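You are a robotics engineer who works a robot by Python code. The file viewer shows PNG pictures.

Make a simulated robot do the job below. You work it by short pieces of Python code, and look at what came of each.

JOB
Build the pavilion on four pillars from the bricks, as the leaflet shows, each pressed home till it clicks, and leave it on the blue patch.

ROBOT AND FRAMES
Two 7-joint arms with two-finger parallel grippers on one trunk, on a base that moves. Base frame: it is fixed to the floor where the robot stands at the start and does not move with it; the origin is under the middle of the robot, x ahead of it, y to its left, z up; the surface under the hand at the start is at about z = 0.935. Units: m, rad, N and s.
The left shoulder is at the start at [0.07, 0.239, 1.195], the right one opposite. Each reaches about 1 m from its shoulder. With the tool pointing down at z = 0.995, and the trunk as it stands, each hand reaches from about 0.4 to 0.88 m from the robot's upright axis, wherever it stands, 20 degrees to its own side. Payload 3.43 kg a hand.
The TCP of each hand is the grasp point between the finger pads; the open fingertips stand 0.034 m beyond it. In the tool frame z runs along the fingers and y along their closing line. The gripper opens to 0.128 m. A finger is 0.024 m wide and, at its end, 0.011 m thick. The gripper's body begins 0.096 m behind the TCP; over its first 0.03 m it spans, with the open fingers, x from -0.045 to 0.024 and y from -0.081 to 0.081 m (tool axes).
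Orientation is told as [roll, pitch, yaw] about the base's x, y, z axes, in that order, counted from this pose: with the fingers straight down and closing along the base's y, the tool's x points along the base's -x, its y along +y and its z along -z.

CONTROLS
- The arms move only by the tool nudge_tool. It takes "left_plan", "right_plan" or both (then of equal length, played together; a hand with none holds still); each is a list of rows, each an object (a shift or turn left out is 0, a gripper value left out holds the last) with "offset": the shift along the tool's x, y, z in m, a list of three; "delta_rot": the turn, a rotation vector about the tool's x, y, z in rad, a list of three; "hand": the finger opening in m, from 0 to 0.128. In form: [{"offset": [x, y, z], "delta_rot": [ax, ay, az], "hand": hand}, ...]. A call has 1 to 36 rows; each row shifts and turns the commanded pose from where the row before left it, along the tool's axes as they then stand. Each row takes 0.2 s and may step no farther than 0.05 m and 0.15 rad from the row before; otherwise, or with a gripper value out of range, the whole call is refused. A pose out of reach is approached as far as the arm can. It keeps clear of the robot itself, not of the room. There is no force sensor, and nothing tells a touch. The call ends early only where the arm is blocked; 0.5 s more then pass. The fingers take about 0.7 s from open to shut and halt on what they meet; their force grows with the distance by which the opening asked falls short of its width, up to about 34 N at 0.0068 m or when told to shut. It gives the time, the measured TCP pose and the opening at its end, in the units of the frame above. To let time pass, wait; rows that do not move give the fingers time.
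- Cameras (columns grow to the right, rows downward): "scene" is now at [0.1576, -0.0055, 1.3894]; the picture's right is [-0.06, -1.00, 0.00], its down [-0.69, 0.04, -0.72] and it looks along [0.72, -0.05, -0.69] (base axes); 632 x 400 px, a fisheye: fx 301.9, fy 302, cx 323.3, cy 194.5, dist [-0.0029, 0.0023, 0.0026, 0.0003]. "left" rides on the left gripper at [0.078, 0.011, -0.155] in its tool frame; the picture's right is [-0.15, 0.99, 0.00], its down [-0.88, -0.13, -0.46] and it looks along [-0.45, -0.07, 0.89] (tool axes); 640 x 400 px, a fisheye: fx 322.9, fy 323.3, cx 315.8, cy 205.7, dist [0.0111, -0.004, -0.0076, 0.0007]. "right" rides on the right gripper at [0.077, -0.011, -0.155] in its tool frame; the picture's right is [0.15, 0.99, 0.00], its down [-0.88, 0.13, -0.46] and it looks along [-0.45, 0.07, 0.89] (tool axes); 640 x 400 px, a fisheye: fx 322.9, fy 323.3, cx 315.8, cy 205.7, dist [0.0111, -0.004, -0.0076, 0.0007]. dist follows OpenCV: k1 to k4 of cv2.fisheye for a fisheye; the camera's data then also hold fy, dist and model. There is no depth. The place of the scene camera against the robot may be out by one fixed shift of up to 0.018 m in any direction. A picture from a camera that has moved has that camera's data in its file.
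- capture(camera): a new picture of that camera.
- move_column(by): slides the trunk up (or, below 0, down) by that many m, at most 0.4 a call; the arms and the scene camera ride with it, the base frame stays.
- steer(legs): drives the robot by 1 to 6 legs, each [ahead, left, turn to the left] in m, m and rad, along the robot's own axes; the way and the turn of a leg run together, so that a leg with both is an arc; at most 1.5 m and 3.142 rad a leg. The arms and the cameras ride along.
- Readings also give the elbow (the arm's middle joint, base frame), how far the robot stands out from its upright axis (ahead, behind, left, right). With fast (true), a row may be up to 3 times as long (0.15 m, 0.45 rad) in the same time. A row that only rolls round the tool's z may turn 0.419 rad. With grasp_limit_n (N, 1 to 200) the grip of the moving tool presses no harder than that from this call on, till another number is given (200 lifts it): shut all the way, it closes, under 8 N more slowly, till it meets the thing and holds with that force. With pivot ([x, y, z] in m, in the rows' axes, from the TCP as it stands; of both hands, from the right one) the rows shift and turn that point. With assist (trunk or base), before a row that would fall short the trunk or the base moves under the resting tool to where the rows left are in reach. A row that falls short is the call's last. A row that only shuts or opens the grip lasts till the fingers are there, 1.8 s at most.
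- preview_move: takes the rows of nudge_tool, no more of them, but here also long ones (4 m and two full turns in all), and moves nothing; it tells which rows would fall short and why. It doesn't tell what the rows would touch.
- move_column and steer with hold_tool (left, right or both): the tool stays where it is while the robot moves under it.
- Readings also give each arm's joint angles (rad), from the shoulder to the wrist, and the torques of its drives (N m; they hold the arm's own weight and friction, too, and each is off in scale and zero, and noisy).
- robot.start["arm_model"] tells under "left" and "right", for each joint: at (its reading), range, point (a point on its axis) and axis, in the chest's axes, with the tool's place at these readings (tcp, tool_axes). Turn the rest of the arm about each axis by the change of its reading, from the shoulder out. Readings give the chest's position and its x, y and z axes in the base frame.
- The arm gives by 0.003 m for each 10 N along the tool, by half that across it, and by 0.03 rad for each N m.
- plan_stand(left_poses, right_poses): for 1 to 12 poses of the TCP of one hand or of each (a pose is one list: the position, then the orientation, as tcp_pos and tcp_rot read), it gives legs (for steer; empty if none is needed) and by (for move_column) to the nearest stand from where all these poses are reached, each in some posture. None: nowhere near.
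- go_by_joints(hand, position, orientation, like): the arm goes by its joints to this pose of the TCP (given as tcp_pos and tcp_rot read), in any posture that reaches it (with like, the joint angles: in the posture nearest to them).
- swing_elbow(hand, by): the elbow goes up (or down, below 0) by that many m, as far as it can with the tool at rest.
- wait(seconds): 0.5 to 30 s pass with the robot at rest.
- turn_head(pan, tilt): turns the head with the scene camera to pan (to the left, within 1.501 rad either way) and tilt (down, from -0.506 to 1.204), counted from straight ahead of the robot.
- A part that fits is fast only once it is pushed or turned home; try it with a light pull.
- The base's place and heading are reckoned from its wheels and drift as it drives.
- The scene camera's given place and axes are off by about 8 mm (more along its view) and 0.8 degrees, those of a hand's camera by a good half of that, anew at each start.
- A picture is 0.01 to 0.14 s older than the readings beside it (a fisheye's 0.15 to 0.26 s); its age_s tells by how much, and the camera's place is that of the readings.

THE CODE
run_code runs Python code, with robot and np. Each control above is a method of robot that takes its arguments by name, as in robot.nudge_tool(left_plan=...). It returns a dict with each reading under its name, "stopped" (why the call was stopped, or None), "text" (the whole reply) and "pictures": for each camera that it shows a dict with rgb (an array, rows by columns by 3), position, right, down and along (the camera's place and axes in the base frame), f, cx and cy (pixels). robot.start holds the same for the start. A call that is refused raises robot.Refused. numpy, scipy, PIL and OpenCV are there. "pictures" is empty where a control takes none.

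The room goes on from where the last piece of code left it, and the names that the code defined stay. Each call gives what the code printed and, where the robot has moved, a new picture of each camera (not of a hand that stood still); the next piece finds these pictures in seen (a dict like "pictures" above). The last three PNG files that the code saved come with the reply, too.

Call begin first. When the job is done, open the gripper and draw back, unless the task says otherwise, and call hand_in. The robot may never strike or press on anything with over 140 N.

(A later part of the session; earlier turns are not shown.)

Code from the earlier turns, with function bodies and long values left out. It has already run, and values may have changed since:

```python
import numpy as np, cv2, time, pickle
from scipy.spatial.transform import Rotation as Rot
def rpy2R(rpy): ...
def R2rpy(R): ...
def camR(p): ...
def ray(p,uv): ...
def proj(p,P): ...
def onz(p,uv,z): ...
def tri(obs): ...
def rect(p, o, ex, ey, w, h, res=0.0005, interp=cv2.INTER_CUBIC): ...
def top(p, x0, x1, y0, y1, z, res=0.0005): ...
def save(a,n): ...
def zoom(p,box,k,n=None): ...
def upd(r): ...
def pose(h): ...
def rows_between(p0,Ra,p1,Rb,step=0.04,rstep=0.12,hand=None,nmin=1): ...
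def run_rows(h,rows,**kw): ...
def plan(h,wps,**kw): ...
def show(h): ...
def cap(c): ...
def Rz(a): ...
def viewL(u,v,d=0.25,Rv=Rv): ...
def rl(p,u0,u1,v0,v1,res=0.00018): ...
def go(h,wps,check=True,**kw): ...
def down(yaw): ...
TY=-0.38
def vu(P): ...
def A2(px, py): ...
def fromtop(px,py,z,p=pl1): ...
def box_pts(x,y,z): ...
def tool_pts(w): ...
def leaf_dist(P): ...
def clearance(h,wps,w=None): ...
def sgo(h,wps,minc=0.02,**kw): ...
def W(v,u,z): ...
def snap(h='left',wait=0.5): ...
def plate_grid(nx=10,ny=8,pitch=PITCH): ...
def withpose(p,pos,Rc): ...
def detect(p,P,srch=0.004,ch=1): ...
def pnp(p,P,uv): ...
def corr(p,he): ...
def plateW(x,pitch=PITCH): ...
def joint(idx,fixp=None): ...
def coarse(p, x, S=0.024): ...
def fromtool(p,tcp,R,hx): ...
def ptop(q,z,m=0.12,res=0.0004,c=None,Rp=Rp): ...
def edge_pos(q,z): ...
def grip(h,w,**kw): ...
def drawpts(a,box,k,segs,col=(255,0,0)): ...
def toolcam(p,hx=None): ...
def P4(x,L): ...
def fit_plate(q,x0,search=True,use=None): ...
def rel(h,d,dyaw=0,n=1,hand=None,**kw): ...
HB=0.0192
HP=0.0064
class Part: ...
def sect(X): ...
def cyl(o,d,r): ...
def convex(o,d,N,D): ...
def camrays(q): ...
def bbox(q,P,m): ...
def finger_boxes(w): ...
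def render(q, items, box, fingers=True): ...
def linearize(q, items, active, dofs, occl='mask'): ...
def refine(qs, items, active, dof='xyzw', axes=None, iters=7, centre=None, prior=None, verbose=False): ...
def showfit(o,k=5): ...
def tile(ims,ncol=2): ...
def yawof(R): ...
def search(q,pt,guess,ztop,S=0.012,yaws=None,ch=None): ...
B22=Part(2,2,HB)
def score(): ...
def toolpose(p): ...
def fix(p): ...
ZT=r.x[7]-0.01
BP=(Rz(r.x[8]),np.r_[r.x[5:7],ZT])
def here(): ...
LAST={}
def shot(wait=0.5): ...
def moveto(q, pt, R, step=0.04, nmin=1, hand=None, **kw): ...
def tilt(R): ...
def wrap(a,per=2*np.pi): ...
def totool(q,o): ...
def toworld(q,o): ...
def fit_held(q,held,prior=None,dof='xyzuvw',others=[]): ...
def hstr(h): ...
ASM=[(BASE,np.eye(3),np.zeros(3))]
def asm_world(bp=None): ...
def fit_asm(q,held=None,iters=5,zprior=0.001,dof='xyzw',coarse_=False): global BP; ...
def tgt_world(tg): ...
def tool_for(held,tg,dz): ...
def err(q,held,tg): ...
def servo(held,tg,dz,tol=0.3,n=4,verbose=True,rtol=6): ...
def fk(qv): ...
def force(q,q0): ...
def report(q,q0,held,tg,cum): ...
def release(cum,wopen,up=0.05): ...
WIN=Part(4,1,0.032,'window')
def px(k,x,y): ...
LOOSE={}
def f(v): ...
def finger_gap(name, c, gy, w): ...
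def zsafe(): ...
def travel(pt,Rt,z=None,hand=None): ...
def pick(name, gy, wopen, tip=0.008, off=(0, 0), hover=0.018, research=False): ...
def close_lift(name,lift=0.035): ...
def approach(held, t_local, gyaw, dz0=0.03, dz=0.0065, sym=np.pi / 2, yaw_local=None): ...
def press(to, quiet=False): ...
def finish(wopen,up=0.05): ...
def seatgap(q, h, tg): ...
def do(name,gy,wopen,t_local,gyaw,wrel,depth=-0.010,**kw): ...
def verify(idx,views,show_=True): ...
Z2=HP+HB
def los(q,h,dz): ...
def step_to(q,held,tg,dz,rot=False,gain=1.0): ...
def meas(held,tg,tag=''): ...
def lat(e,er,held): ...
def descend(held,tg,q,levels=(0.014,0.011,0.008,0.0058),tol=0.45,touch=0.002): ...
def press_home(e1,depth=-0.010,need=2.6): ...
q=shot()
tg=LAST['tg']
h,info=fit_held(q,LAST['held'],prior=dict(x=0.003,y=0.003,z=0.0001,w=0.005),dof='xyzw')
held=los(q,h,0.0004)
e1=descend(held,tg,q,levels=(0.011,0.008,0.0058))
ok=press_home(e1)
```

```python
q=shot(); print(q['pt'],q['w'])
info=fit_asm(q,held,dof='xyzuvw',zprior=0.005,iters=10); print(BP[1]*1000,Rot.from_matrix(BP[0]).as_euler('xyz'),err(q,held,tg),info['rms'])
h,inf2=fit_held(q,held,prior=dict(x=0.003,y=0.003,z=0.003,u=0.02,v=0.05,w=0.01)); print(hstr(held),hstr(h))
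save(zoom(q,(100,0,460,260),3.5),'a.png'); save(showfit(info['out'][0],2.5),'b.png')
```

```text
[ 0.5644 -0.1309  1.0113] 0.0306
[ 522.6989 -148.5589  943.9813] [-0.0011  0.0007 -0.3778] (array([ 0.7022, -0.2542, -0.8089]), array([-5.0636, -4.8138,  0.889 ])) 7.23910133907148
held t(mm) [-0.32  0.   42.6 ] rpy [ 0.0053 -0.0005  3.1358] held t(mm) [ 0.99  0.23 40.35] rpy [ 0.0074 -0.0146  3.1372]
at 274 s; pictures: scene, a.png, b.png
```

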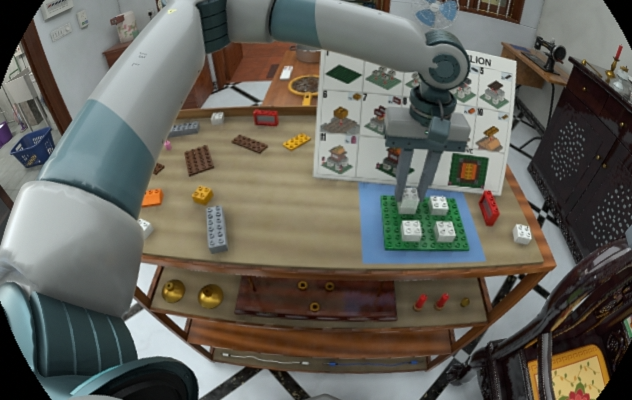

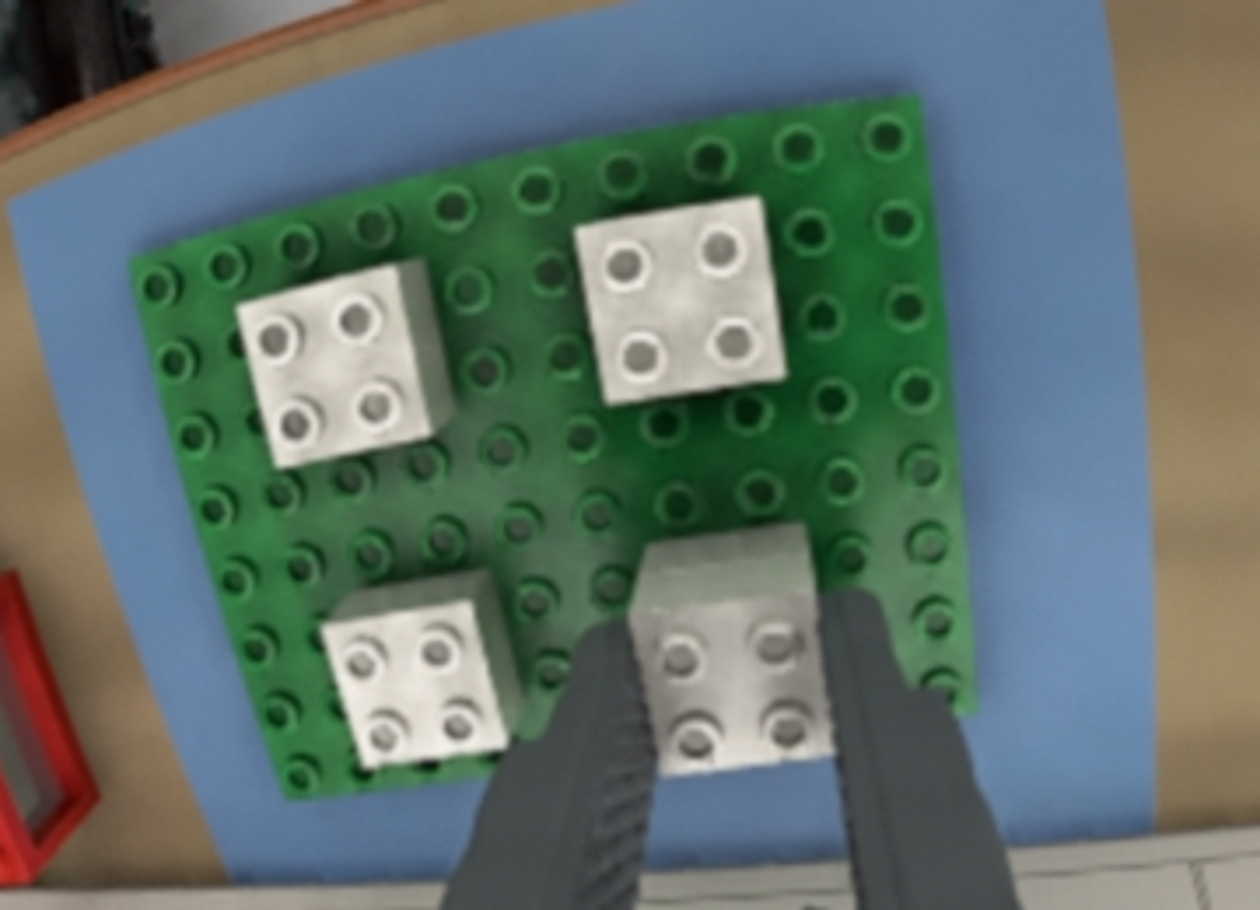

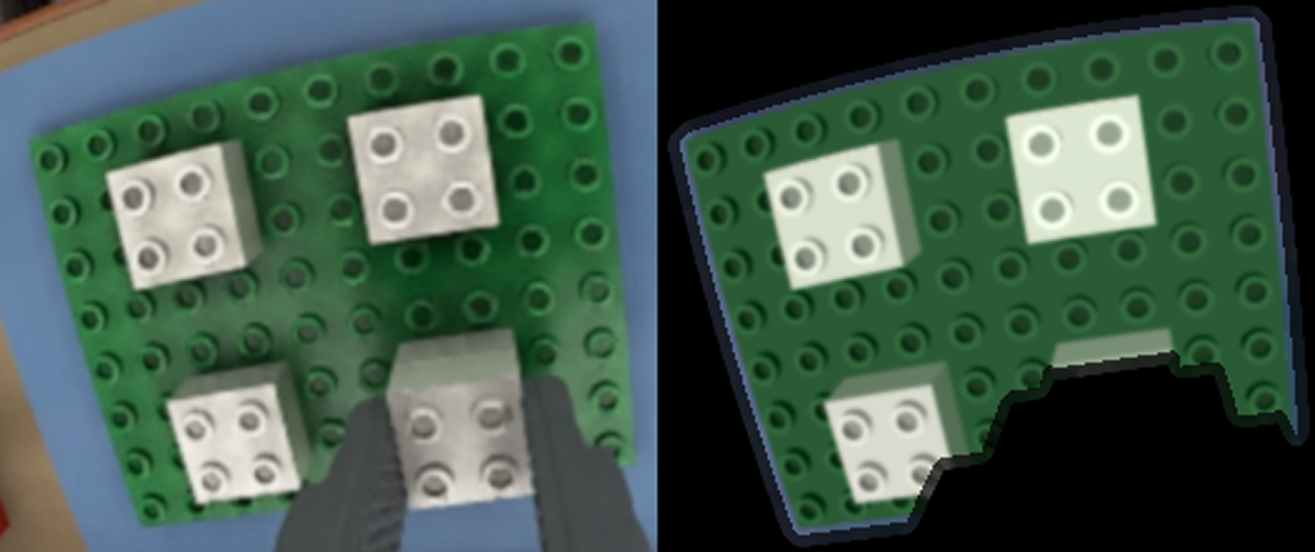

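```python
LAST['cum']=-0.003
press(-0.0105); finish(0.042)
def meas(held,tg,tag=''):
    q=shot(); info=fit_asm(q,held); e,er=err(q,held,tg)
    print(' ',tag,'e',e.round(2),'mrad',er.round(0),'rms',round(info['rms'],1))
    if info['rms']>11: save(showfit(info['out'][0],3),'fit.png'); raise RuntimeError('poor assembly fit')
    return q,e,er
verify([1,5],[(0.525,0.058,1.06,[0,-0.45,TY]),(0.52,0.058,1.06,[0,-0.45,TY-1.57])])
```

```text
cmd -10.5 e [ 0.67 -0.25 -0.85] er [ -6. -10.   1.] slip [ 0.96  0.21 -1.83] F [-0.2  1.5 23. ] w 0.0306 plate [ 523.2 -148.   944.3] -0.3786
1 [32.  32.   6.4] [(0.47, 0.17), (0.82, 0.15)]
5 [32.  32.  25.6] [(0.24, 0.02), (0.15, 0.02)]
at 285 s; pictures: scene, left, a.png
```

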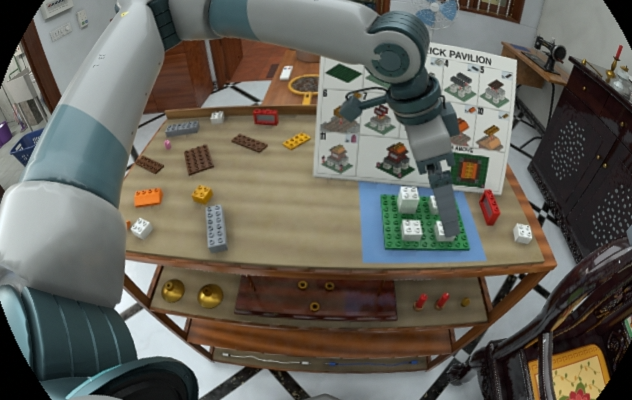

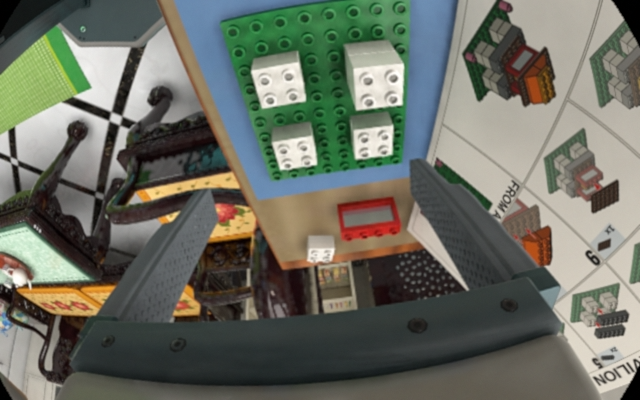

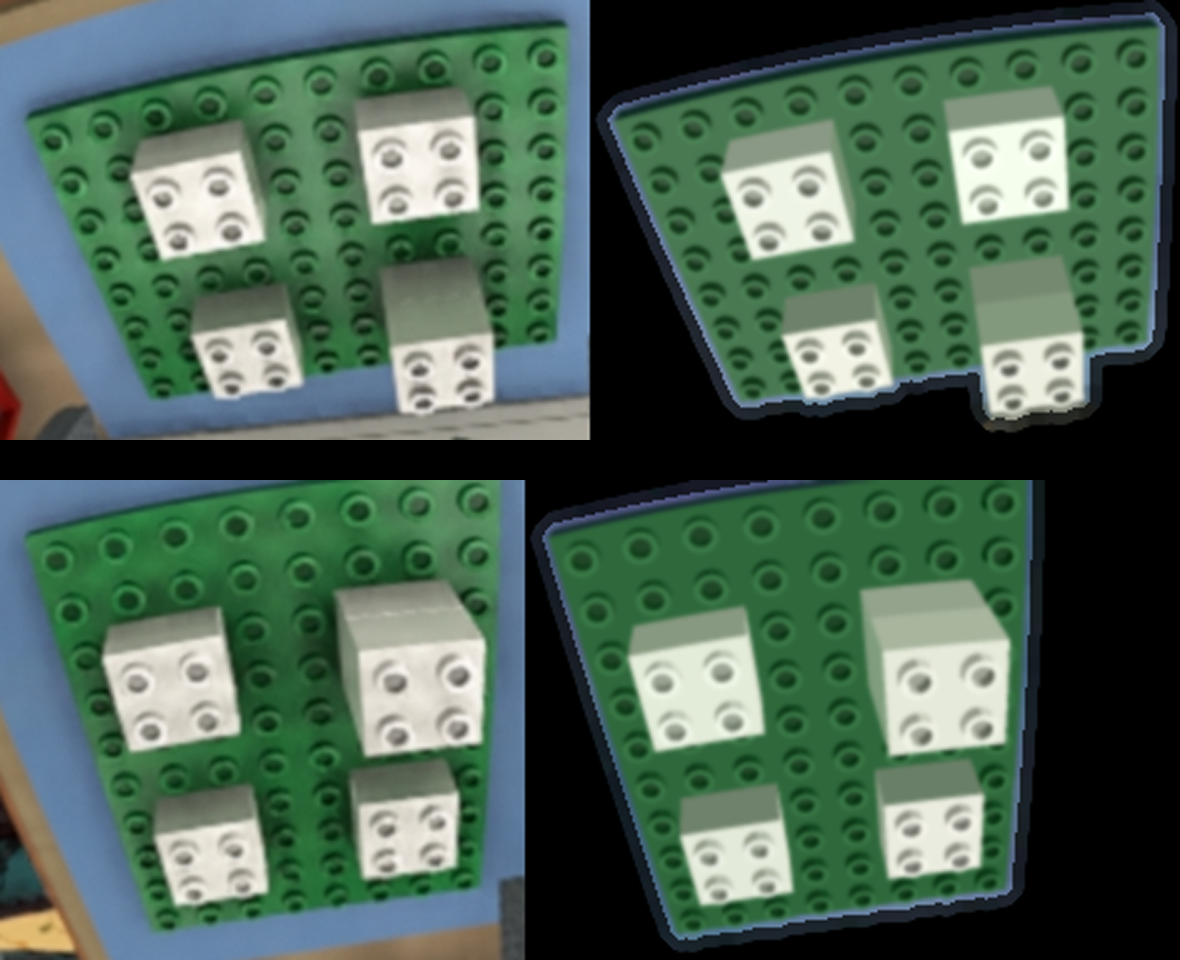

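```python
def approach(held,t_local,gyaw,dz0=0.025,sym=np.pi/2,yaw_local=None,touch=0.002):
    y=yawof(down(gyaw)@held[1]); y=y-wrap(y,np.pi/2) if held[0].kind!='round' else y
    if yaw_local is not None: assert abs(wrap(y-yaw_local,sym))<0.01,(y,yaw_local)
    tg=(Rz(y),np.array(t_local,float)); LAST.update(tg=tg,held=held)
    pt,Rt=tool_for(held,tg,dz0); travel(pt,Rt)
    q=shot(0.8); info=fit_asm(q,held,iters=10); print('hover',[x.round(1) for x in err(q,held,tg)],'rms',round(info['rms'],1))
    if info['rms']>10 or np.abs(err(q,held,tg)[0][:2]).max()>5: save(showfit(info['out'][0],3),'fit.png'); raise RuntimeError('check the fit')
    h,_=fit_held(q,held,prior=dict(x=0.003,y=0.003,z=0.0001,w=0.005),dof='xyz' if held[0].kind=='round' else 'xyzw'); ch=(h[2]-held[2])*1000; print('in hand change',ch.round(2))
    if np.abs(ch).max()>0.6: raise RuntimeError('moved in the hand')
    return descend(held,tg,q,touch=touch)
def do(name,gy,wopen,t_local,gyaw,wrel,depth=-0.010,bias=0.0004,**kw):
    print('==',name); pick(name,gy,wopen,**kw); held,info=close_lift(name); held=los(LAST['q'],held,bias)
    e1=approach(held,t_local,gyaw)
    if press_home(e1,depth): finish(wrel); return True
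    raise RuntimeError('not home')
do('w_e',-2.24,0.048,(0.032,-0.032,Z2),0.0,0.042)
```

```text
== w_e
finger gap (0.0261, 'or2')
seen [663.2 384.2 944.7] 0.902 rms 8.0 moved [-0.5 -0.8  0.4]
at grasp [-0.2 -0.2 -0.2] [ 2. -3.  4.] rms 9.3
at grasp [-0.1 -0.1 -0.2] [-3.  5. -4.] rms 9.9
at grasp [-0.4  0.1  0.3] [6. 0. 7.] rms 8.9
w 0.0306 before: held t(mm) [ 0.01 -0.58 41.69] rpy [ 0.0037 -0.0041 -3.1349] | after: held t(mm) [ 0.2   0.31 41.6 ] rpy [ 0.0037 -0.0041  3.1246] rms 11.2 | free: held t(mm) [ 0.26  0.12 41.62] rpy [ 0.0156 -0.0098  3.1197]
hover [array([-1.2,  0.4, 22.3]), array([ 3.4, -0.3, -2.7])] rms 7.2
in hand change [ 0.01 -0.09 -0.11]
  at 14.0 e [ 0.89 -1.35 13.36] mrad [ 4. -0. -2.] rms 7.5
  at 11.0 e [ 0.7   0.65 10.86] mrad [ 3. -0. -3.] rms 7.4
  at 8.0 e [-0.74  0.2   7.88] mrad [ 3. -1. -3.] rms 7.8
  at 5.8 e [ 0.32 -0.32  6.12] mrad [ 3. -0. -3.] rms 7.8
  trim e [ 0.32 -0.35  6.14] mrad [ 3. -0. -3.] rms 8.0
  trim e [ 0.32 -0.33  6.12] mrad [ 3. -0. -3.] rms 7.8
  trim e [-0.18  0.23  6.31] mrad [ 2.  1. -3.] rms 8.2
  touch e [-0.2   0.09  3.22] mrad [ 1. -1. -5.] rms 8.0
  F [-0.6 -0.2  4.7]
cmd -10.0 e [-0.2   0.04 -0.05] er [-0. -4. -4.] slip [ 0.87  0.11 -1.96] F [ 0.8  1.1 21.9] w 0.0306 plate [ 523.6 -148.1  944.7] -0.3742
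travel 3.26 gap -0.43
at 318 s; pictures: scene, left
```

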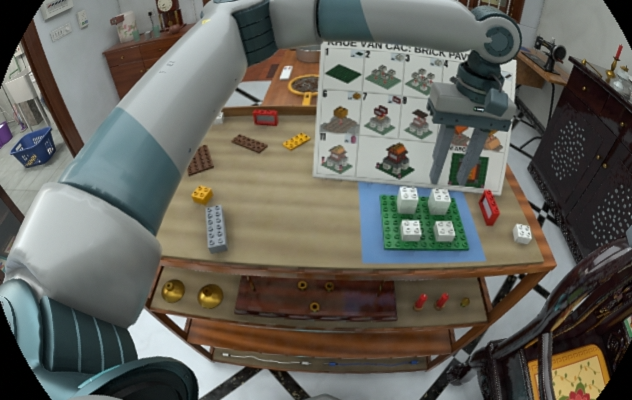

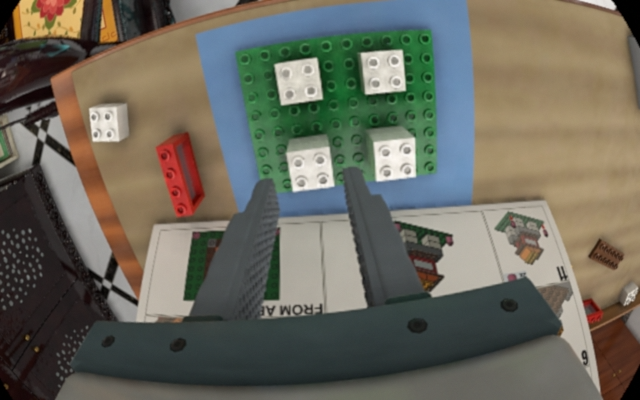

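```python
def descend(held,tg,q,levels=(0.013,0.009,0.0058),tol=0.5,touch=0.002):
    for attempt in range(4):
        for i,dz in enumerate(levels):
            step_to(q,held,tg,dz,rot=i<len(levels)-1,gain=(0.9,0.6,0.5)[min(2,i+(attempt>0))]); q,e,er=meas(held,tg,'at %.1f'%(dz*1000))
        for i in range(5):
            if lat(e,er,held)<tol: break
            step_to(q,held,tg,None,gain=0.7,rot=abs(er[2])>5); q,e,er=meas(held,tg,'trim')
        LAST.update(tg=tg,q0=q,held=held); step_to(q,held,tg,touch,gain=0.5); LAST['cum']=touch
        q,e,er=meas(held,tg,'touch'); print('  F',force(q,LAST['q0']).round(1))
        if lat(e,er,held)<0.7: return e
        rel('left',(0,0,0.008-touch),step=0.003); q,e,er=meas(held,tg,'again'); levels=(0.0058,)
    raise RuntimeError('cannot align')
sgo('left',[(W(0.52,-0.11,1.09),down(TY))],hand=0.128); qa=shot(0.8)
sgo('left',[(W(0.52,-0.06,1.07),rpy2R([0,-0.3,TY-1.3]))]); qb=shot(0.8)
o=LOOSE['w_r']; R,t,s=search(qa,B22,o[2],ZT+HB+0.004,S=0.01); it,info=refine([qa,qb],[(B22,R,t)],[0],dof='xyw',iters=10); LOOSE['w_r']=it[0]; print(it[0][2],yawof(it[0][1]),info['rms'])
o=LOOSE['win_r']
for H in (0.0256,0.0288,0.032,0.0352,0.0384):
    WIN.H=H; R,t,s=search(qa,WIN,o[2],ZT+H+0.004,S=0.01)
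    it,info=refine([qa,qb],[(WIN,R,t)],[0],dof='xyw',iters=10); print(H,it[0][2],yawof(it[0][1]),info['rms'])
save(tile([zoom(qa,(200,60,460,260),2.5),zoom(qb,(200,60,460,260),2.5)]),'a.png')
```

```text
[ 0.4162 -0.3318  0.9442] 0.9787396985209509 7.686071611351836
0.0256 [ 0.502  -0.2935  0.9442] 2.7618285113645005 9.833579838862494
0.0288 [ 0.5004 -0.2931  0.9442] 2.7599273377681515 9.265159839236311
0.032 [ 0.499  -0.2927  0.9442] 2.7593611663663022 8.335215754943754
0.0352 [ 0.4975 -0.2923  0.9442] 2.7585807080865403 7.052450157612798
0.0384 [ 0.496  -0.2923  0.9442] 2.7534152244631964 5.247042855980513
at 324 s; pictures: scene, left, a.png
```

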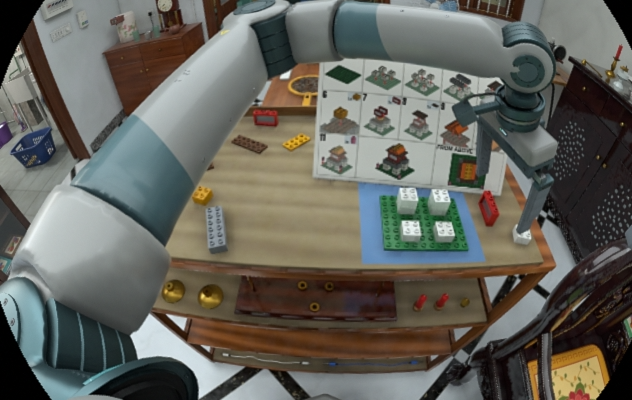

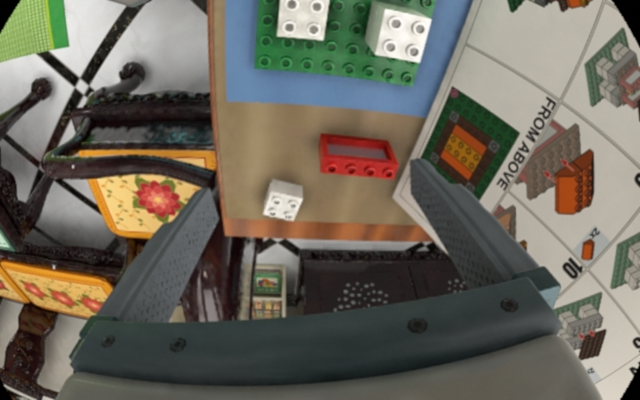

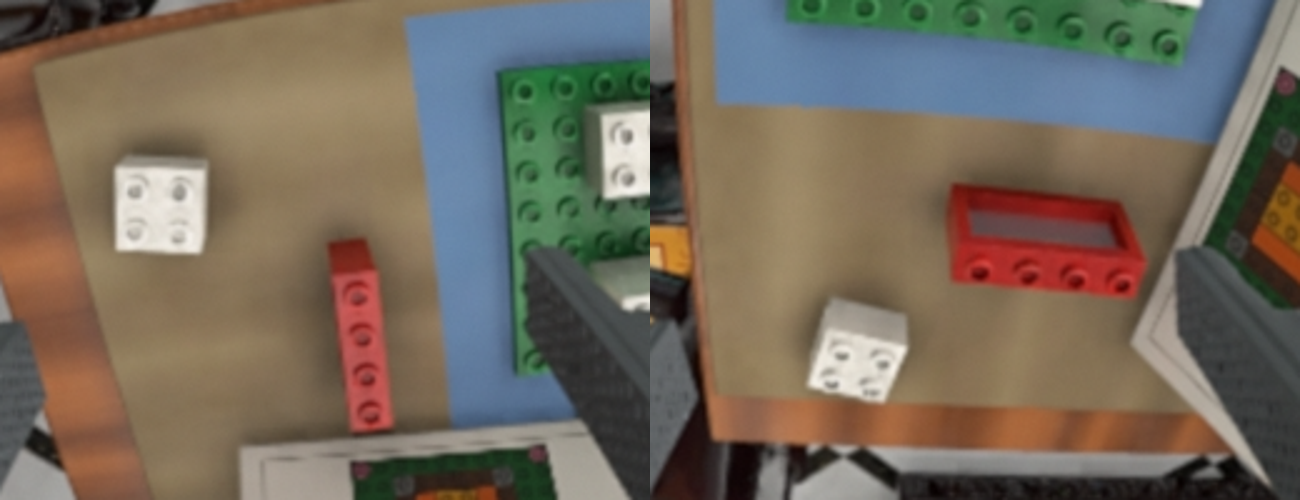

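```python
WIN.H=0.0384; LOOSE['win_r']=it[0]
do('w_r',-0.59,0.048,(-0.032,-0.032,Z2),0.0,0.042)
do('w_far',-0.19,0.048,(-0.032,0.032,Z2),0.0,0.042)
```

```text
== w_r
finger gap (0.0278, 'win_r')
seen [ 416.9 -332.7  944.7] 0.979 rms 7.8 moved [ 0.7 -0.9  0.4]
at grasp [0.1 0.9 0.5] [ 2.  0. -2.] rms 8.1
at grasp [ 0.4  0.4 -0.5] [-0.  0.  7.] rms 8.0
at grasp [-0.3  0.   0.6] [-0.  0. -1.] rms 8.4
w 0.0304 before: held t(mm) [ 0.29 -0.15 41.42] rpy [-0.0001  0.0002  1.5698] | after: held t(mm) [-0.38  0.3  41.18] rpy [-0.0001  0.0002  1.5663] rms 11.3 | free: held t(mm) [-0.25  0.37 40.66] rpy [-0.0067 -0.0006  1.5662]
hover [array([-0.5,  2.2, 25.5]), array([ 2.9,  0.1, -2.4])] rms 6.9
in hand change [ 0.02  0.   -0.06]
  at 13.0 e [ 0.41  0.02 13.24] mrad [ 5.  0. -1.] rms 7.7
  at 9.0 e [-0.5 -0.8  7.9] mrad [-5. -1. -3.] rms 8.0
  at 5.8 e [0.06 0.06 5.52] mrad [-4. -0. -2.] rms 8.8
  touch e [0.04 0.14 3.49] mrad [-4.  0. -2.] rms 8.5
  F [0.1 0.5 2. ]
cmd -10.0 e [ 0.09  0.15 -0.11] er [-5.  1. -2.] slip [ 0.65  0.07 -1.39] F [-0.2 -0.3 19.7] w 0.0304 plate [ 523.6 -148.5  944.4] -0.3747
travel 3.60 gap -0.01
== w_far
finger gap (0.0185, 'g_far')
seen [1025.7  205.3  944.4] 1.38 rms 5.8 moved [1.3 0.3 0.2]
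at grasp [ 0.9 -0.1 -1.1] [-0.  4.  5.] rms 7.1
at grasp [ 0.  -0.2  0.1] [-2. -5. -5.] rms 6.6
at grasp [ 0.6 -0.7 -0.5] [ 1.  1. -4.] rms 7.3
w 0.0303 before: held t(mm) [-0.69 -0.59 42.5 ] rpy [ 0.001  -0.0003  1.5667] | after: held t(mm) [-0.76  0.24 42.54] rpy [ 0.001  -0.0003  1.5663] rms 9.8 | free: held t(mm) [-0.76  0.27 42.29] rpy [-0.0079 -0.0013  1.5679]
hover [array([-0.2, -0.2, 26.7]), array([-0.3, -2.7,  0. ])] rms 7.3
in hand change [-0.11 -0.01 -0.1 ]
  at 13.0 e [-0.14  0.42 13.02] mrad [-1. -3.  0.] rms 7.6
  at 9.0 e [ 0.29 -0.05  9.53] mrad [-1. -3.  0.] rms 7.5
  at 5.8 e [-1.13 -0.35  5.63] mrad [-1. -3.  0.] rms 7.1
  trim e [-0.63  0.37  5.76] mrad [-1. -4.  0.] rms 7.1
  trim e [0.13 0.23 6.02] mrad [-1. -3.  0.] rms 7.1
  touch e [-0.07 -0.15  2.94] mrad [-0. -2.  3.] rms 7.2
  F [-0.2  0.9  3.4]
cmd -10.0 e [-0.08 -0.13 -0.37] er [-0. -4.  3.] slip [ 0.33  0.07 -1.07] F [-1.5  3.4 27.3] w 0.0303 plate [ 522.7 -147.8  945.6] -0.3792
travel 3.31 gap -0.17
at 379 s; pictures: scene, left
```

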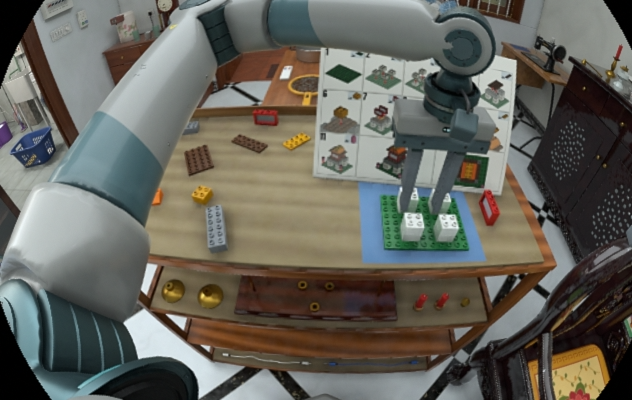

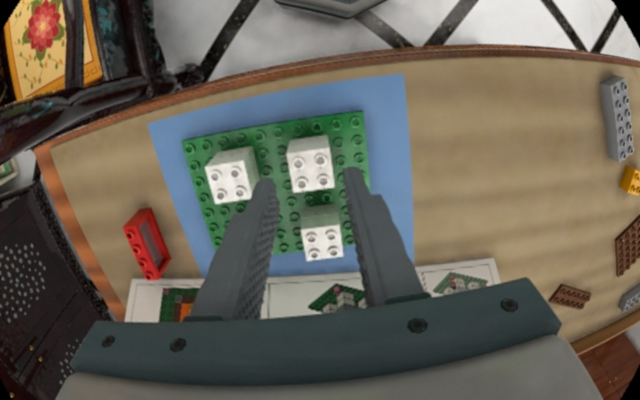

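```python
VIEWS=lambda z:[(0.525,0.058,z,[0,-0.45,TY]),(0.52,0.058,z,[0,-0.45,TY-1.57])]
verify([5,6,7,8],VIEWS(1.065),show_=False)
for n in ('g_near','g_far'):
    o=LOOSE[n]; y=yawof(o[1]); print(n,y,[(round(y+k*np.pi/2,2),w,finger_gap(n,o[2],y+k*np.pi/2,w)) for k,w in ((-1,0.05),(-2,0.112))])
```

```text
5 [32.  32.  25.6] [(0.22, 0.02), (0.01, 0.02)]
6 [ 32.  -32.   25.6] [(-0.18, 0.02), (-0.13, 0.03)]
7 [-32.  -32.   25.6] [(0.02, 0.02), (-0.17, 0.02)]
8 [-32.   32.   25.6] [(-0.01, 0.02), (0.11, 0.02)]
g_near 1.5603940484846106 [(np.float64(-0.01), 0.05, (0.0619, 'y22')), (np.float64(-1.58), 0.112, (0.0121, 'y22'))]
g_far 2.9577075763955603 [(np.float64(1.39), 0.05, (0.0283, 'pink1')), (np.float64(-0.18), 0.112, (0.0593, 'pink1'))]
at 386 s; pictures: scene, left
```

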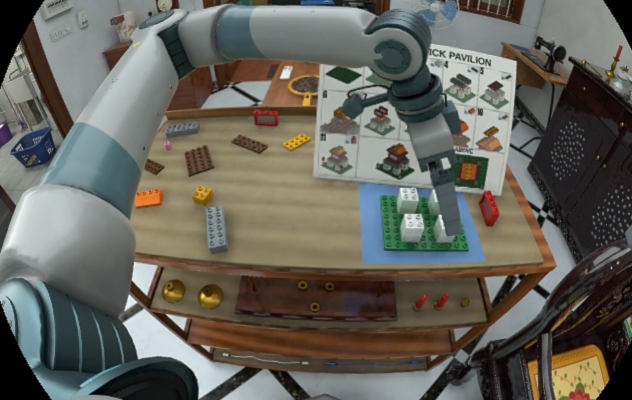

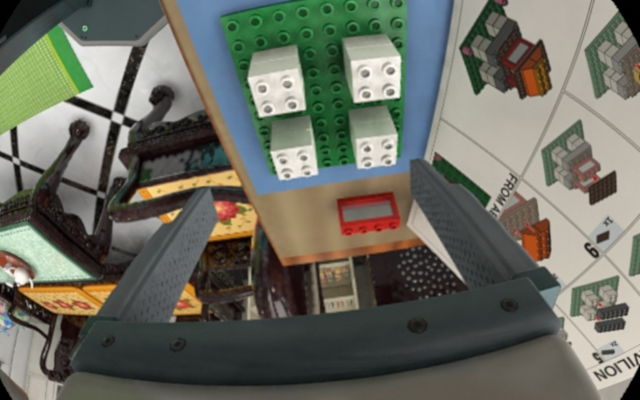

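```python
Z3=HP+2*HB
pick('g_near',-0.01,0.05,tip=0.005); held,info=close_lift('g_near')
save(showfit(info['out'][0],3),'a.png')
e1=approach(held,(0.032,0,Z3),-np.pi/2,sym=np.pi,yaw_local=0)
```

```text
finger gap (0.0619, 'y22')
seen [621.6 225.3 944.7] 1.562 rms 6.3 moved [-1.   0.2  0.4]
at grasp [-1.  -0.4  0.9] [ 1. -3.  1.] rms 7.3
at grasp [-0.3 -0.7  1. ] [ 3. -3.  1.] rms 7.6
at grasp [ 0.5  0.4 -0.3] [-3.  7.  1.] rms 6.2
w 0.0304 before: held t(mm) [-0.22  0.32 39.34] rpy [0.0072 0.0034 1.5716] | after: held t(mm) [-0.1   0.23 39.05] rpy [0.0072 0.0034 1.5709] rms 8.5 | free: held t(mm) [-0.12  0.1  39.06] rpy [0.0067 0.0091 1.5709]
hover [array([ 2.6,  0.8, 24.7]), array([1.8, 2. , 5.5])] rms 6.6
in hand change [-0.07  0.09  0.25]
  at 13.0 e [ 0.49 -0.45 13.88] mrad [ 5.  4. -4.] rms 6.7
  at 9.0 e [0.29 0.13 9.16] mrad [-3.  3.  5.] rms 6.0
  at 5.8 e [-0.02 -0.13  6.2 ] mrad [-5.  4.  5.] rms 6.7
  touch e [-0.39 -0.21  4.67] mrad [1. 2. 5.] rms 6.2
  F [-0.7 -1.   5.7]
at 410 s; pictures: scene, left, a.png
```

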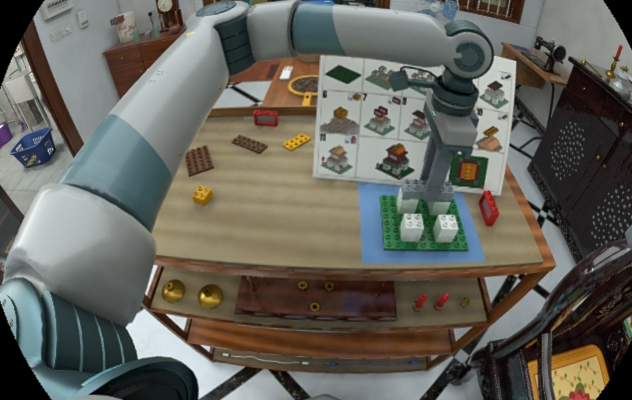

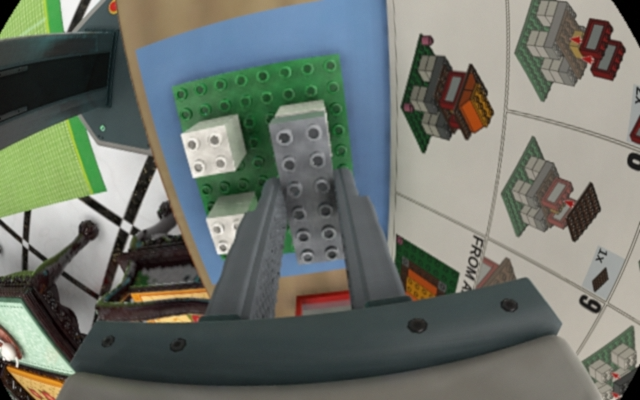

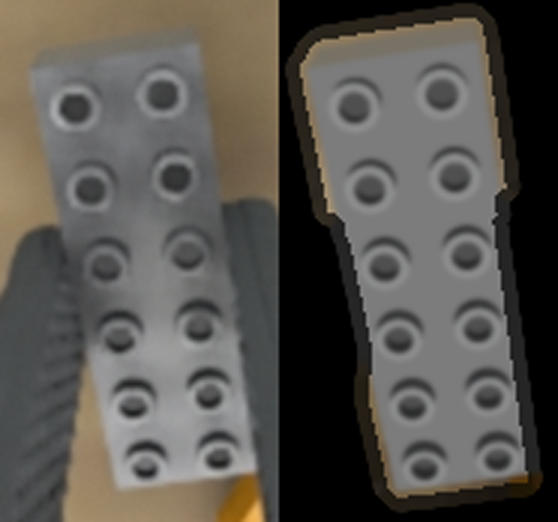

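```python
press(-0.002); e,h=press(-0.007); print(seatgap(LAST['q'],h,LAST['tg']))
```

```text
cmd -2.0 e [-0.19  0.03  4.67] er [ 5. -1.  8.] slip [0.01 0.12 0.18] F [-0.9  1.3 13.5] w 0.0304 plate [ 523.6 -147.6  944.3] -0.3816
cmd -7.0 e [0.12 0.14 0.78] er [-1. -2.  1.] slip [-0.41  0.05  0.74] F [ 0.3  2.5 19.8] w 0.0304 plate [ 523.5 -148.2  943.8] -0.3749
0.5774697633363026
at 412 s; pictures: scene, left
```

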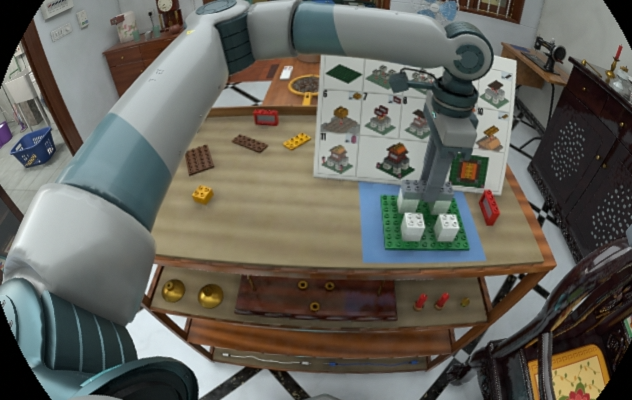

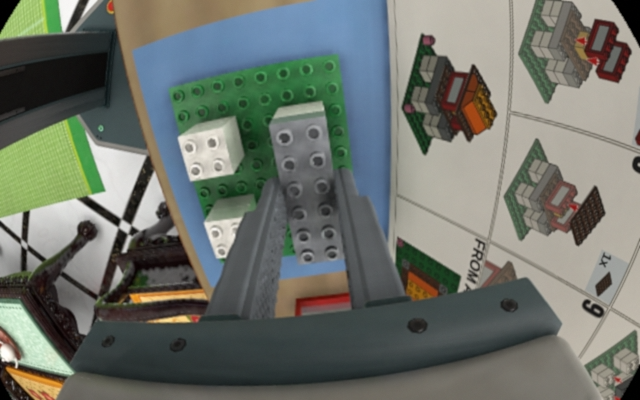

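```python
e,h=press(-0.014); print(seatgap(LAST['q'],h,LAST['tg']))
assert e[2]<1.0
finish(0.041)
pick('g_far',-1.75,0.05,tip=0.005); held,info=close_lift('g_far')
e1=approach(held,(-0.032,0,Z3),-np.pi/2,sym=np.pi,yaw_local=0)
press(-0.007); e,h=press(-0.014); print(seatgap(LAST['q'],h,LAST['tg']))
```

```text
cmd -14.0 e [0.23 0.11 0.56] er [-3. -2.  3.] slip [-0.37  0.1   0.6 ] F [ 0.1  3.7 33.4] w 0.0304 plate [ 522.9 -148.6  943.9] -0.3747
0.4142735549041575
finger gap (0.0283, 'pink1')
seen [1008.1  309.9  944.6] 2.958 rms 5.9 moved [-3.2 -0.6  0.4]
at grasp [ 0.9 -0.8  1.4] [ 1. -3.  2.] rms 6.5
at grasp [-0.5 -0.9 -0.4] [ 1. -2.  1.] rms 5.9
at grasp [ 0.2  0.6 -0.3] [-4.  6.  2.] rms 5.9
w 0.0303 before: held t(mm) [ 0.4  -0.09 39.29] rpy [ 0.0054 -0.0054 -1.5689] | after: held t(mm) [ 0.39  0.25 39.13] rpy [ 0.0054 -0.0054 -1.5713] rms 7.2 | free: held t(mm) [ 0.2   0.25 39.39] rpy [ 0.0092 -0.0048 -1.5713]
hover [array([ 3.8,  2.2, 27.2]), array([-3.5, -1.5,  7.1])] rms 6.2
in hand change [-0.19  0.08  0.11]
  at 13.0 e [-0.52 -0.75 12.9 ] mrad [-1. -1. -1.] rms 6.6
  at 9.0 e [-0.05 -0.05  8.88] mrad [-1. -1. -2.] rms 6.6
  at 5.8 e [-0.54 -0.42  5.03] mrad [-1. -1. -2.] rms 6.5
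  trim e [0.05 0.21 5.01] mrad [-1. -1. -2.] rms 7.0
  touch e [-0.05  0.5   4.09] mrad [-0. -0.  1.] rms 7.4
  F [-0.4  1.3  4.1]
cmd -7.0 e [-0.11  0.51  3.48] er [-4. -6.  1.] slip [-0.65  0.02  0.9 ] F [ 0.7  1.9 23.1] w 0.0303 plate [ 522.8 -149.   944.1] -0.3768
cmd -14.0 e [-0.07  0.42  0.69] er [-3. -2.  2.] slip [-0.59  0.04  0.77] F [-1.7  4.2 33.1] w 0.0303 plate [ 523.  -148.7  944.1] -0.3784
0.2950527422541907
at 447 s; pictures: scene, left
```

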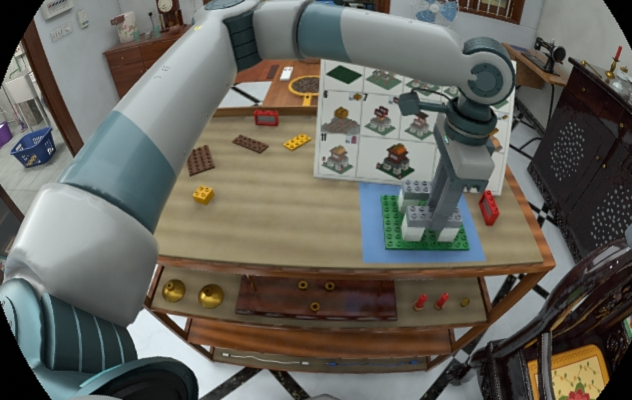

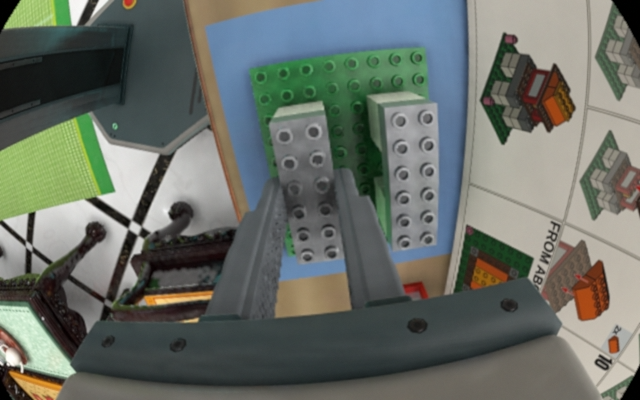

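```python
e,h=press(-0.017); assert e[2]<1.0
finish(0.041)
def verify(idx,views,show_=True,dof='z'):
    res={k:[] for k in idx}; ims=[]; LAST['vq']=[]
    for (v,u,z,rpy) in views:
        if sgo('left',[(W(v,u,z),rpy2R(rpy))],hand=0.128) is None: continue
        q=shot(0.8); info=fit_asm(q,iters=8); items=asm_world(); ims.append(showfit(info['out'][0],2.5)); LAST['vq'].append((q,BP))
        for k in idx:
            it,inf=refine(q,items,[k],dof=dof,iters=5,axes=BP[0])
            res[k].append(None if inf is None else (inf['tot']*1000).round(2).tolist())
    for k in idx: print(k,(ASM[k][2]*1000).round(1),res[k])
    if show_: save(tile(ims,1),'a.png')
verify([9,10],VIEWS(1.085),dof='zuv')
```

```text
cmd -17.0 e [-0.07  0.26 -0.27] er [-7. -3.  3.] slip [-0.38  0.03 -0.2 ] F [-1.9  5.  40. ] w 0.0306 plate [ 522.9 -150.2  944. ] -0.3775
9 [32.   0.  44.8] [[0.0, -0.46, 3.24], [0.13, -0.87, -2.16]]
10 [-32.    0.   44.8] [[-0.04, -1.63, -7.46], [-0.07, -3.2, 4.45]]
at 460 s; pictures: scene, left, a.png
```

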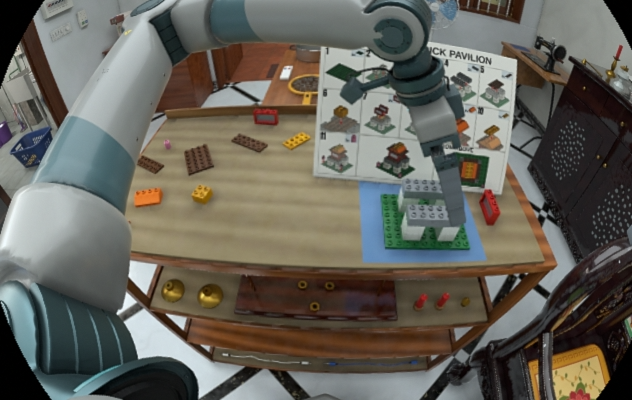

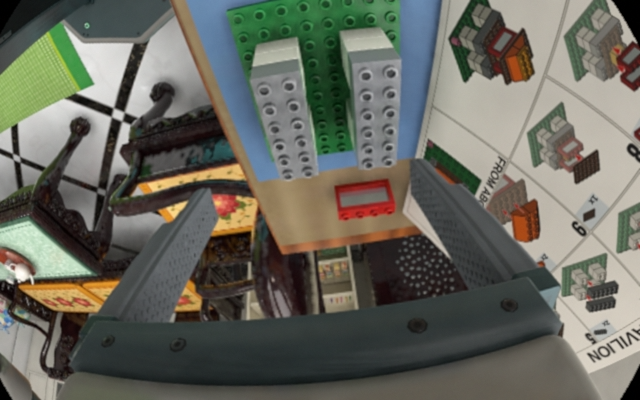

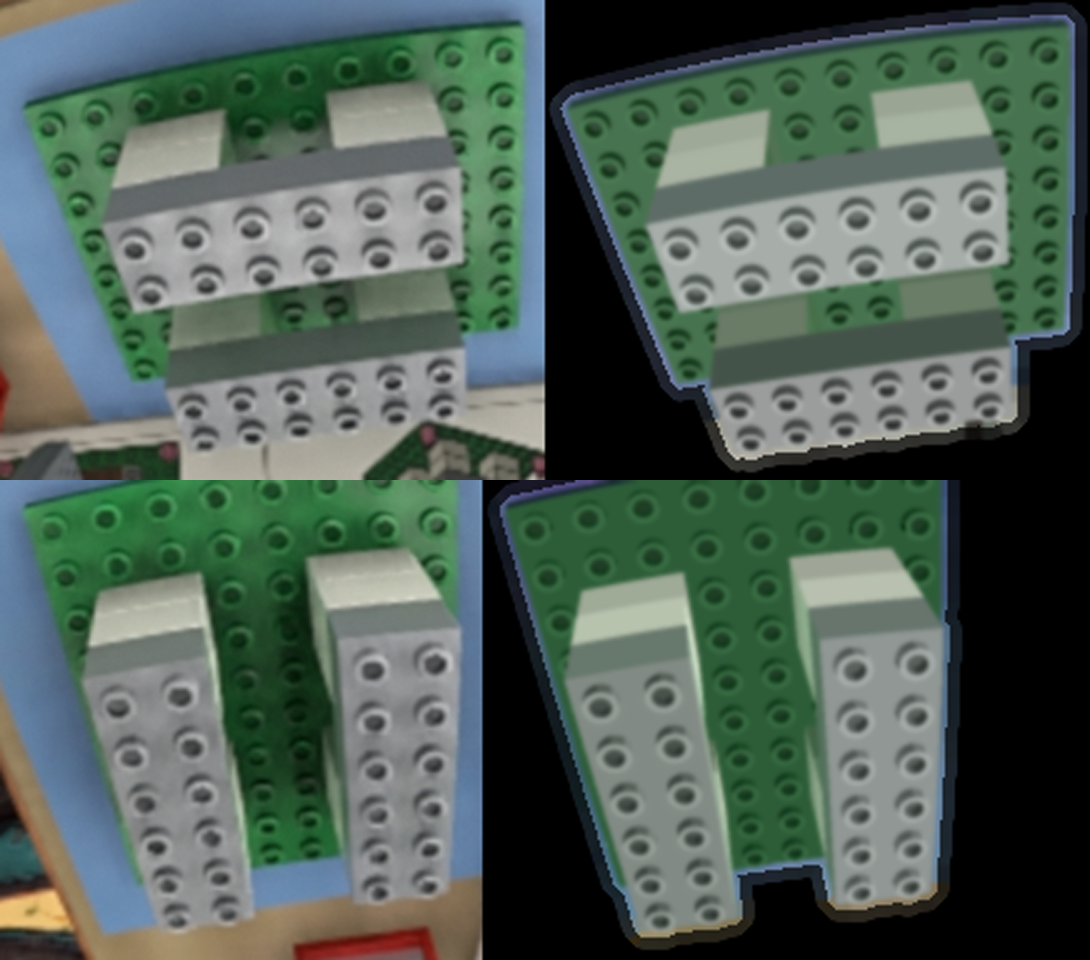

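```python
Z4=HP+3*HB
info=pick('b26b',-0.87,0.112,tip=0.0013)
print(hstr(LAST['held0']),LAST['q']['pt'])
save(showfit(info['out'][0],3),'a.png')
```

```text
finger gap (0.0271, 'y24')
seen [874.3 129.3 944.4] 2.281 rms 5.0 moved [-1.5 -1.   0.2]
at grasp [-0.6 -0.6  1.1] [ 1. -5. -1.] rms 5.5
at grasp [ 0.7 -0.   0.1] [ 2.  3. -2.] rms 4.5
at grasp [ 0.7 -0.   0.2] [ 2.  3. -2.] rms 4.8
held t(mm) [-0.35  0.5  35.09] rpy [ 0.0006 -0.0032  3.1401] [0.8735 0.1302 0.9789]
at 470 s; pictures: scene, left, a.png
```

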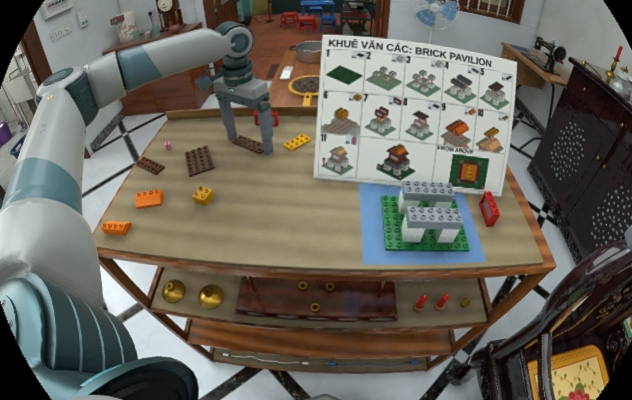

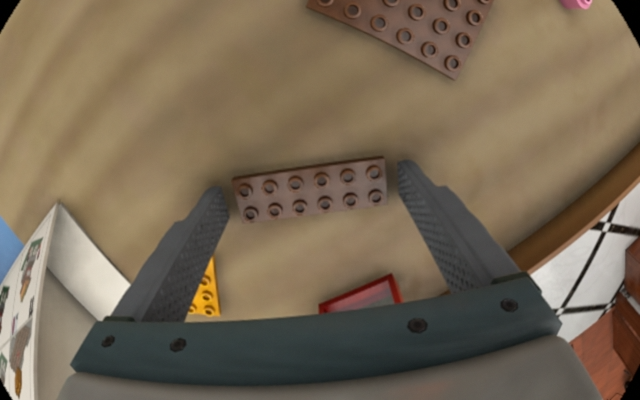

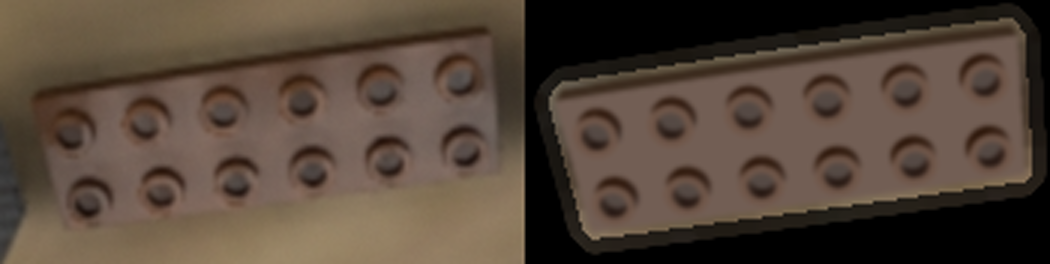

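```python
held,info=close_lift('b26b')
assert LAST['q']['w']>0.09 and info['rms']<9
e1=approach(held,(0,-0.016,Z4),-np.pi/2,sym=np.pi,yaw_local=np.pi/2)
```

```text
w 0.0947 before: held t(mm) [-0.35  0.5  35.09] rpy [ 0.0006 -0.0032  3.1401] | after: held t(mm) [-0.39  0.24 35.02] rpy [ 0.0006 -0.0032  3.1397] rms 6.5 | free: held t(mm) [-0.26  0.26 34.88] rpy [-0.0016 -0.0117  3.1407]
hover [array([ 0.2,  0.2, 27.6]), array([-0. , -3.8,  2.2])] rms 6.9
in hand change [0.1  0.11 0.32]
  at 13.0 e [-2.72 -0.98 11.38] mrad [-1. -4.  2.] rms 7.2
  at 9.0 e [-1.42 -0.58  9.38] mrad [-0. -4.  2.] rms 7.0
  at 5.8 e [-0.88 -0.87  5.59] mrad [-0. -4.  2.] rms 6.9
  trim e [0.16 0.34 5.66] mrad [-1. -3.  1.] rms 8.0
  touch e [ 0.06 -0.2   3.54] mrad [-1. -5.  0.] rms 7.3
  F [0.4 0.5 2.3]
at 485 s; pictures: scene, left
```

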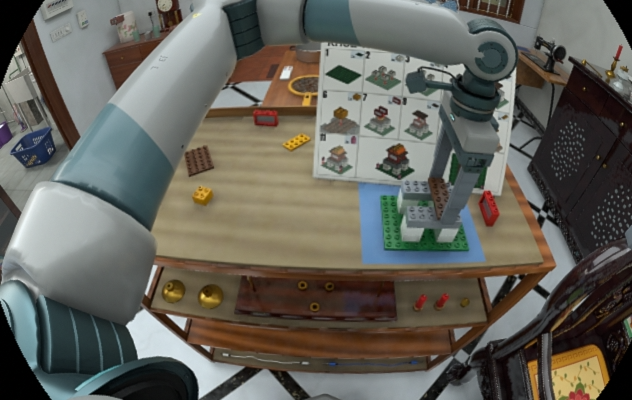

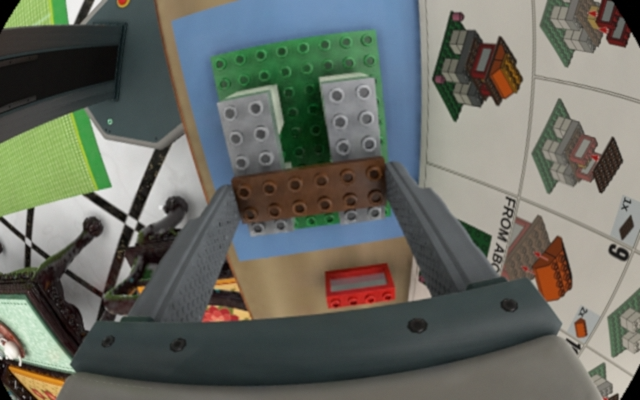

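```python
press(-0.005); press(-0.010); e,h=press(-0.014); print(seatgap(LAST['q'],h,LAST['tg']),hstr(h))
```

```text
cmd -5.0 e [ 0.13 -0.23  2.66] er [-2. -6.  1.] slip [-0.19  0.09  0.58] F [ 1.5  2.8 17.6] w 0.0947 plate [ 523.1 -149.4  944.8] -0.3818
cmd -10.0 e [ 0.03 -0.21 -0.09] er [-3. -6. -0.] slip [-0.08  0.07  0.22] F [ 1.5  1.8 23.2] w 0.0947 plate [ 522.9 -149.3  944.4] -0.381
cmd -14.0 e [ 0.1  -0.27 -0.36] er [-6. -6.  0.] slip [-0.05  0.1   0.08] F [ 0.2  2.  31.4] w 0.0947 plate [ 523.2 -149.2  944. ] -0.381
0.19498955069723675 held t(mm) [-0.44  0.34 35.1 ] rpy [0.0006 0.0004 3.1392]
at 489 s; pictures: scene, left
```

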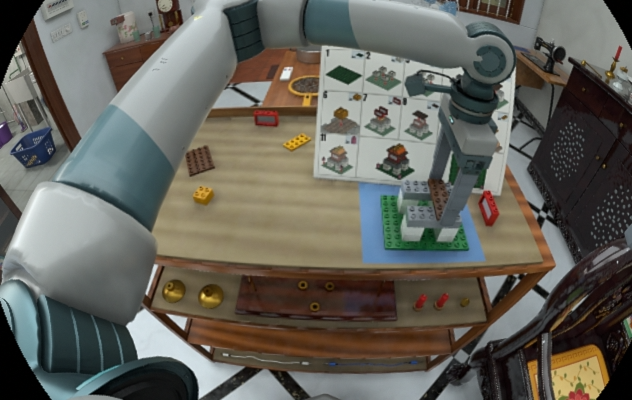

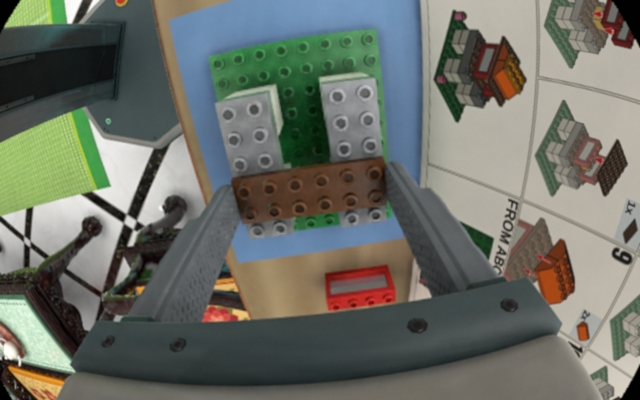

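```python
finish(0.108)
travel(W(0.70,0.62,1.09),down(-0.6),hand=0.128); q=shot(0.8); ims=[]
for n,g in (('b26a',np.array([0.884,0.398])),('b46',np.array([0.855,0.263]))):
    pt_=LOOSE[n][0]; R,t,s=search(q,pt_,g,ZT+HP+0.004,S=0.02)
    it,info=refine(q,[(pt_,R,t)],[0],dof='xyw',iters=10); LOOSE[n]=it[0]; print(n,s,it[0][2],vu(it[0][2]),yawof(it[0][1]),info['rms']); ims.append(showfit(info['out'][0],2.5))
save(tile(ims),'a.png')
```

```text
b26a 0.26445392 [0.8864 0.3976 0.9442] [0.6757 0.698 ] 2.357283648535883 5.324803034756998
b46 0.3010286 [0.8554 0.2616 0.9442] [0.6974 0.5602] 1.7296762480004866 4.079663449425478
at 498 s; pictures: scene, left, a.png
```

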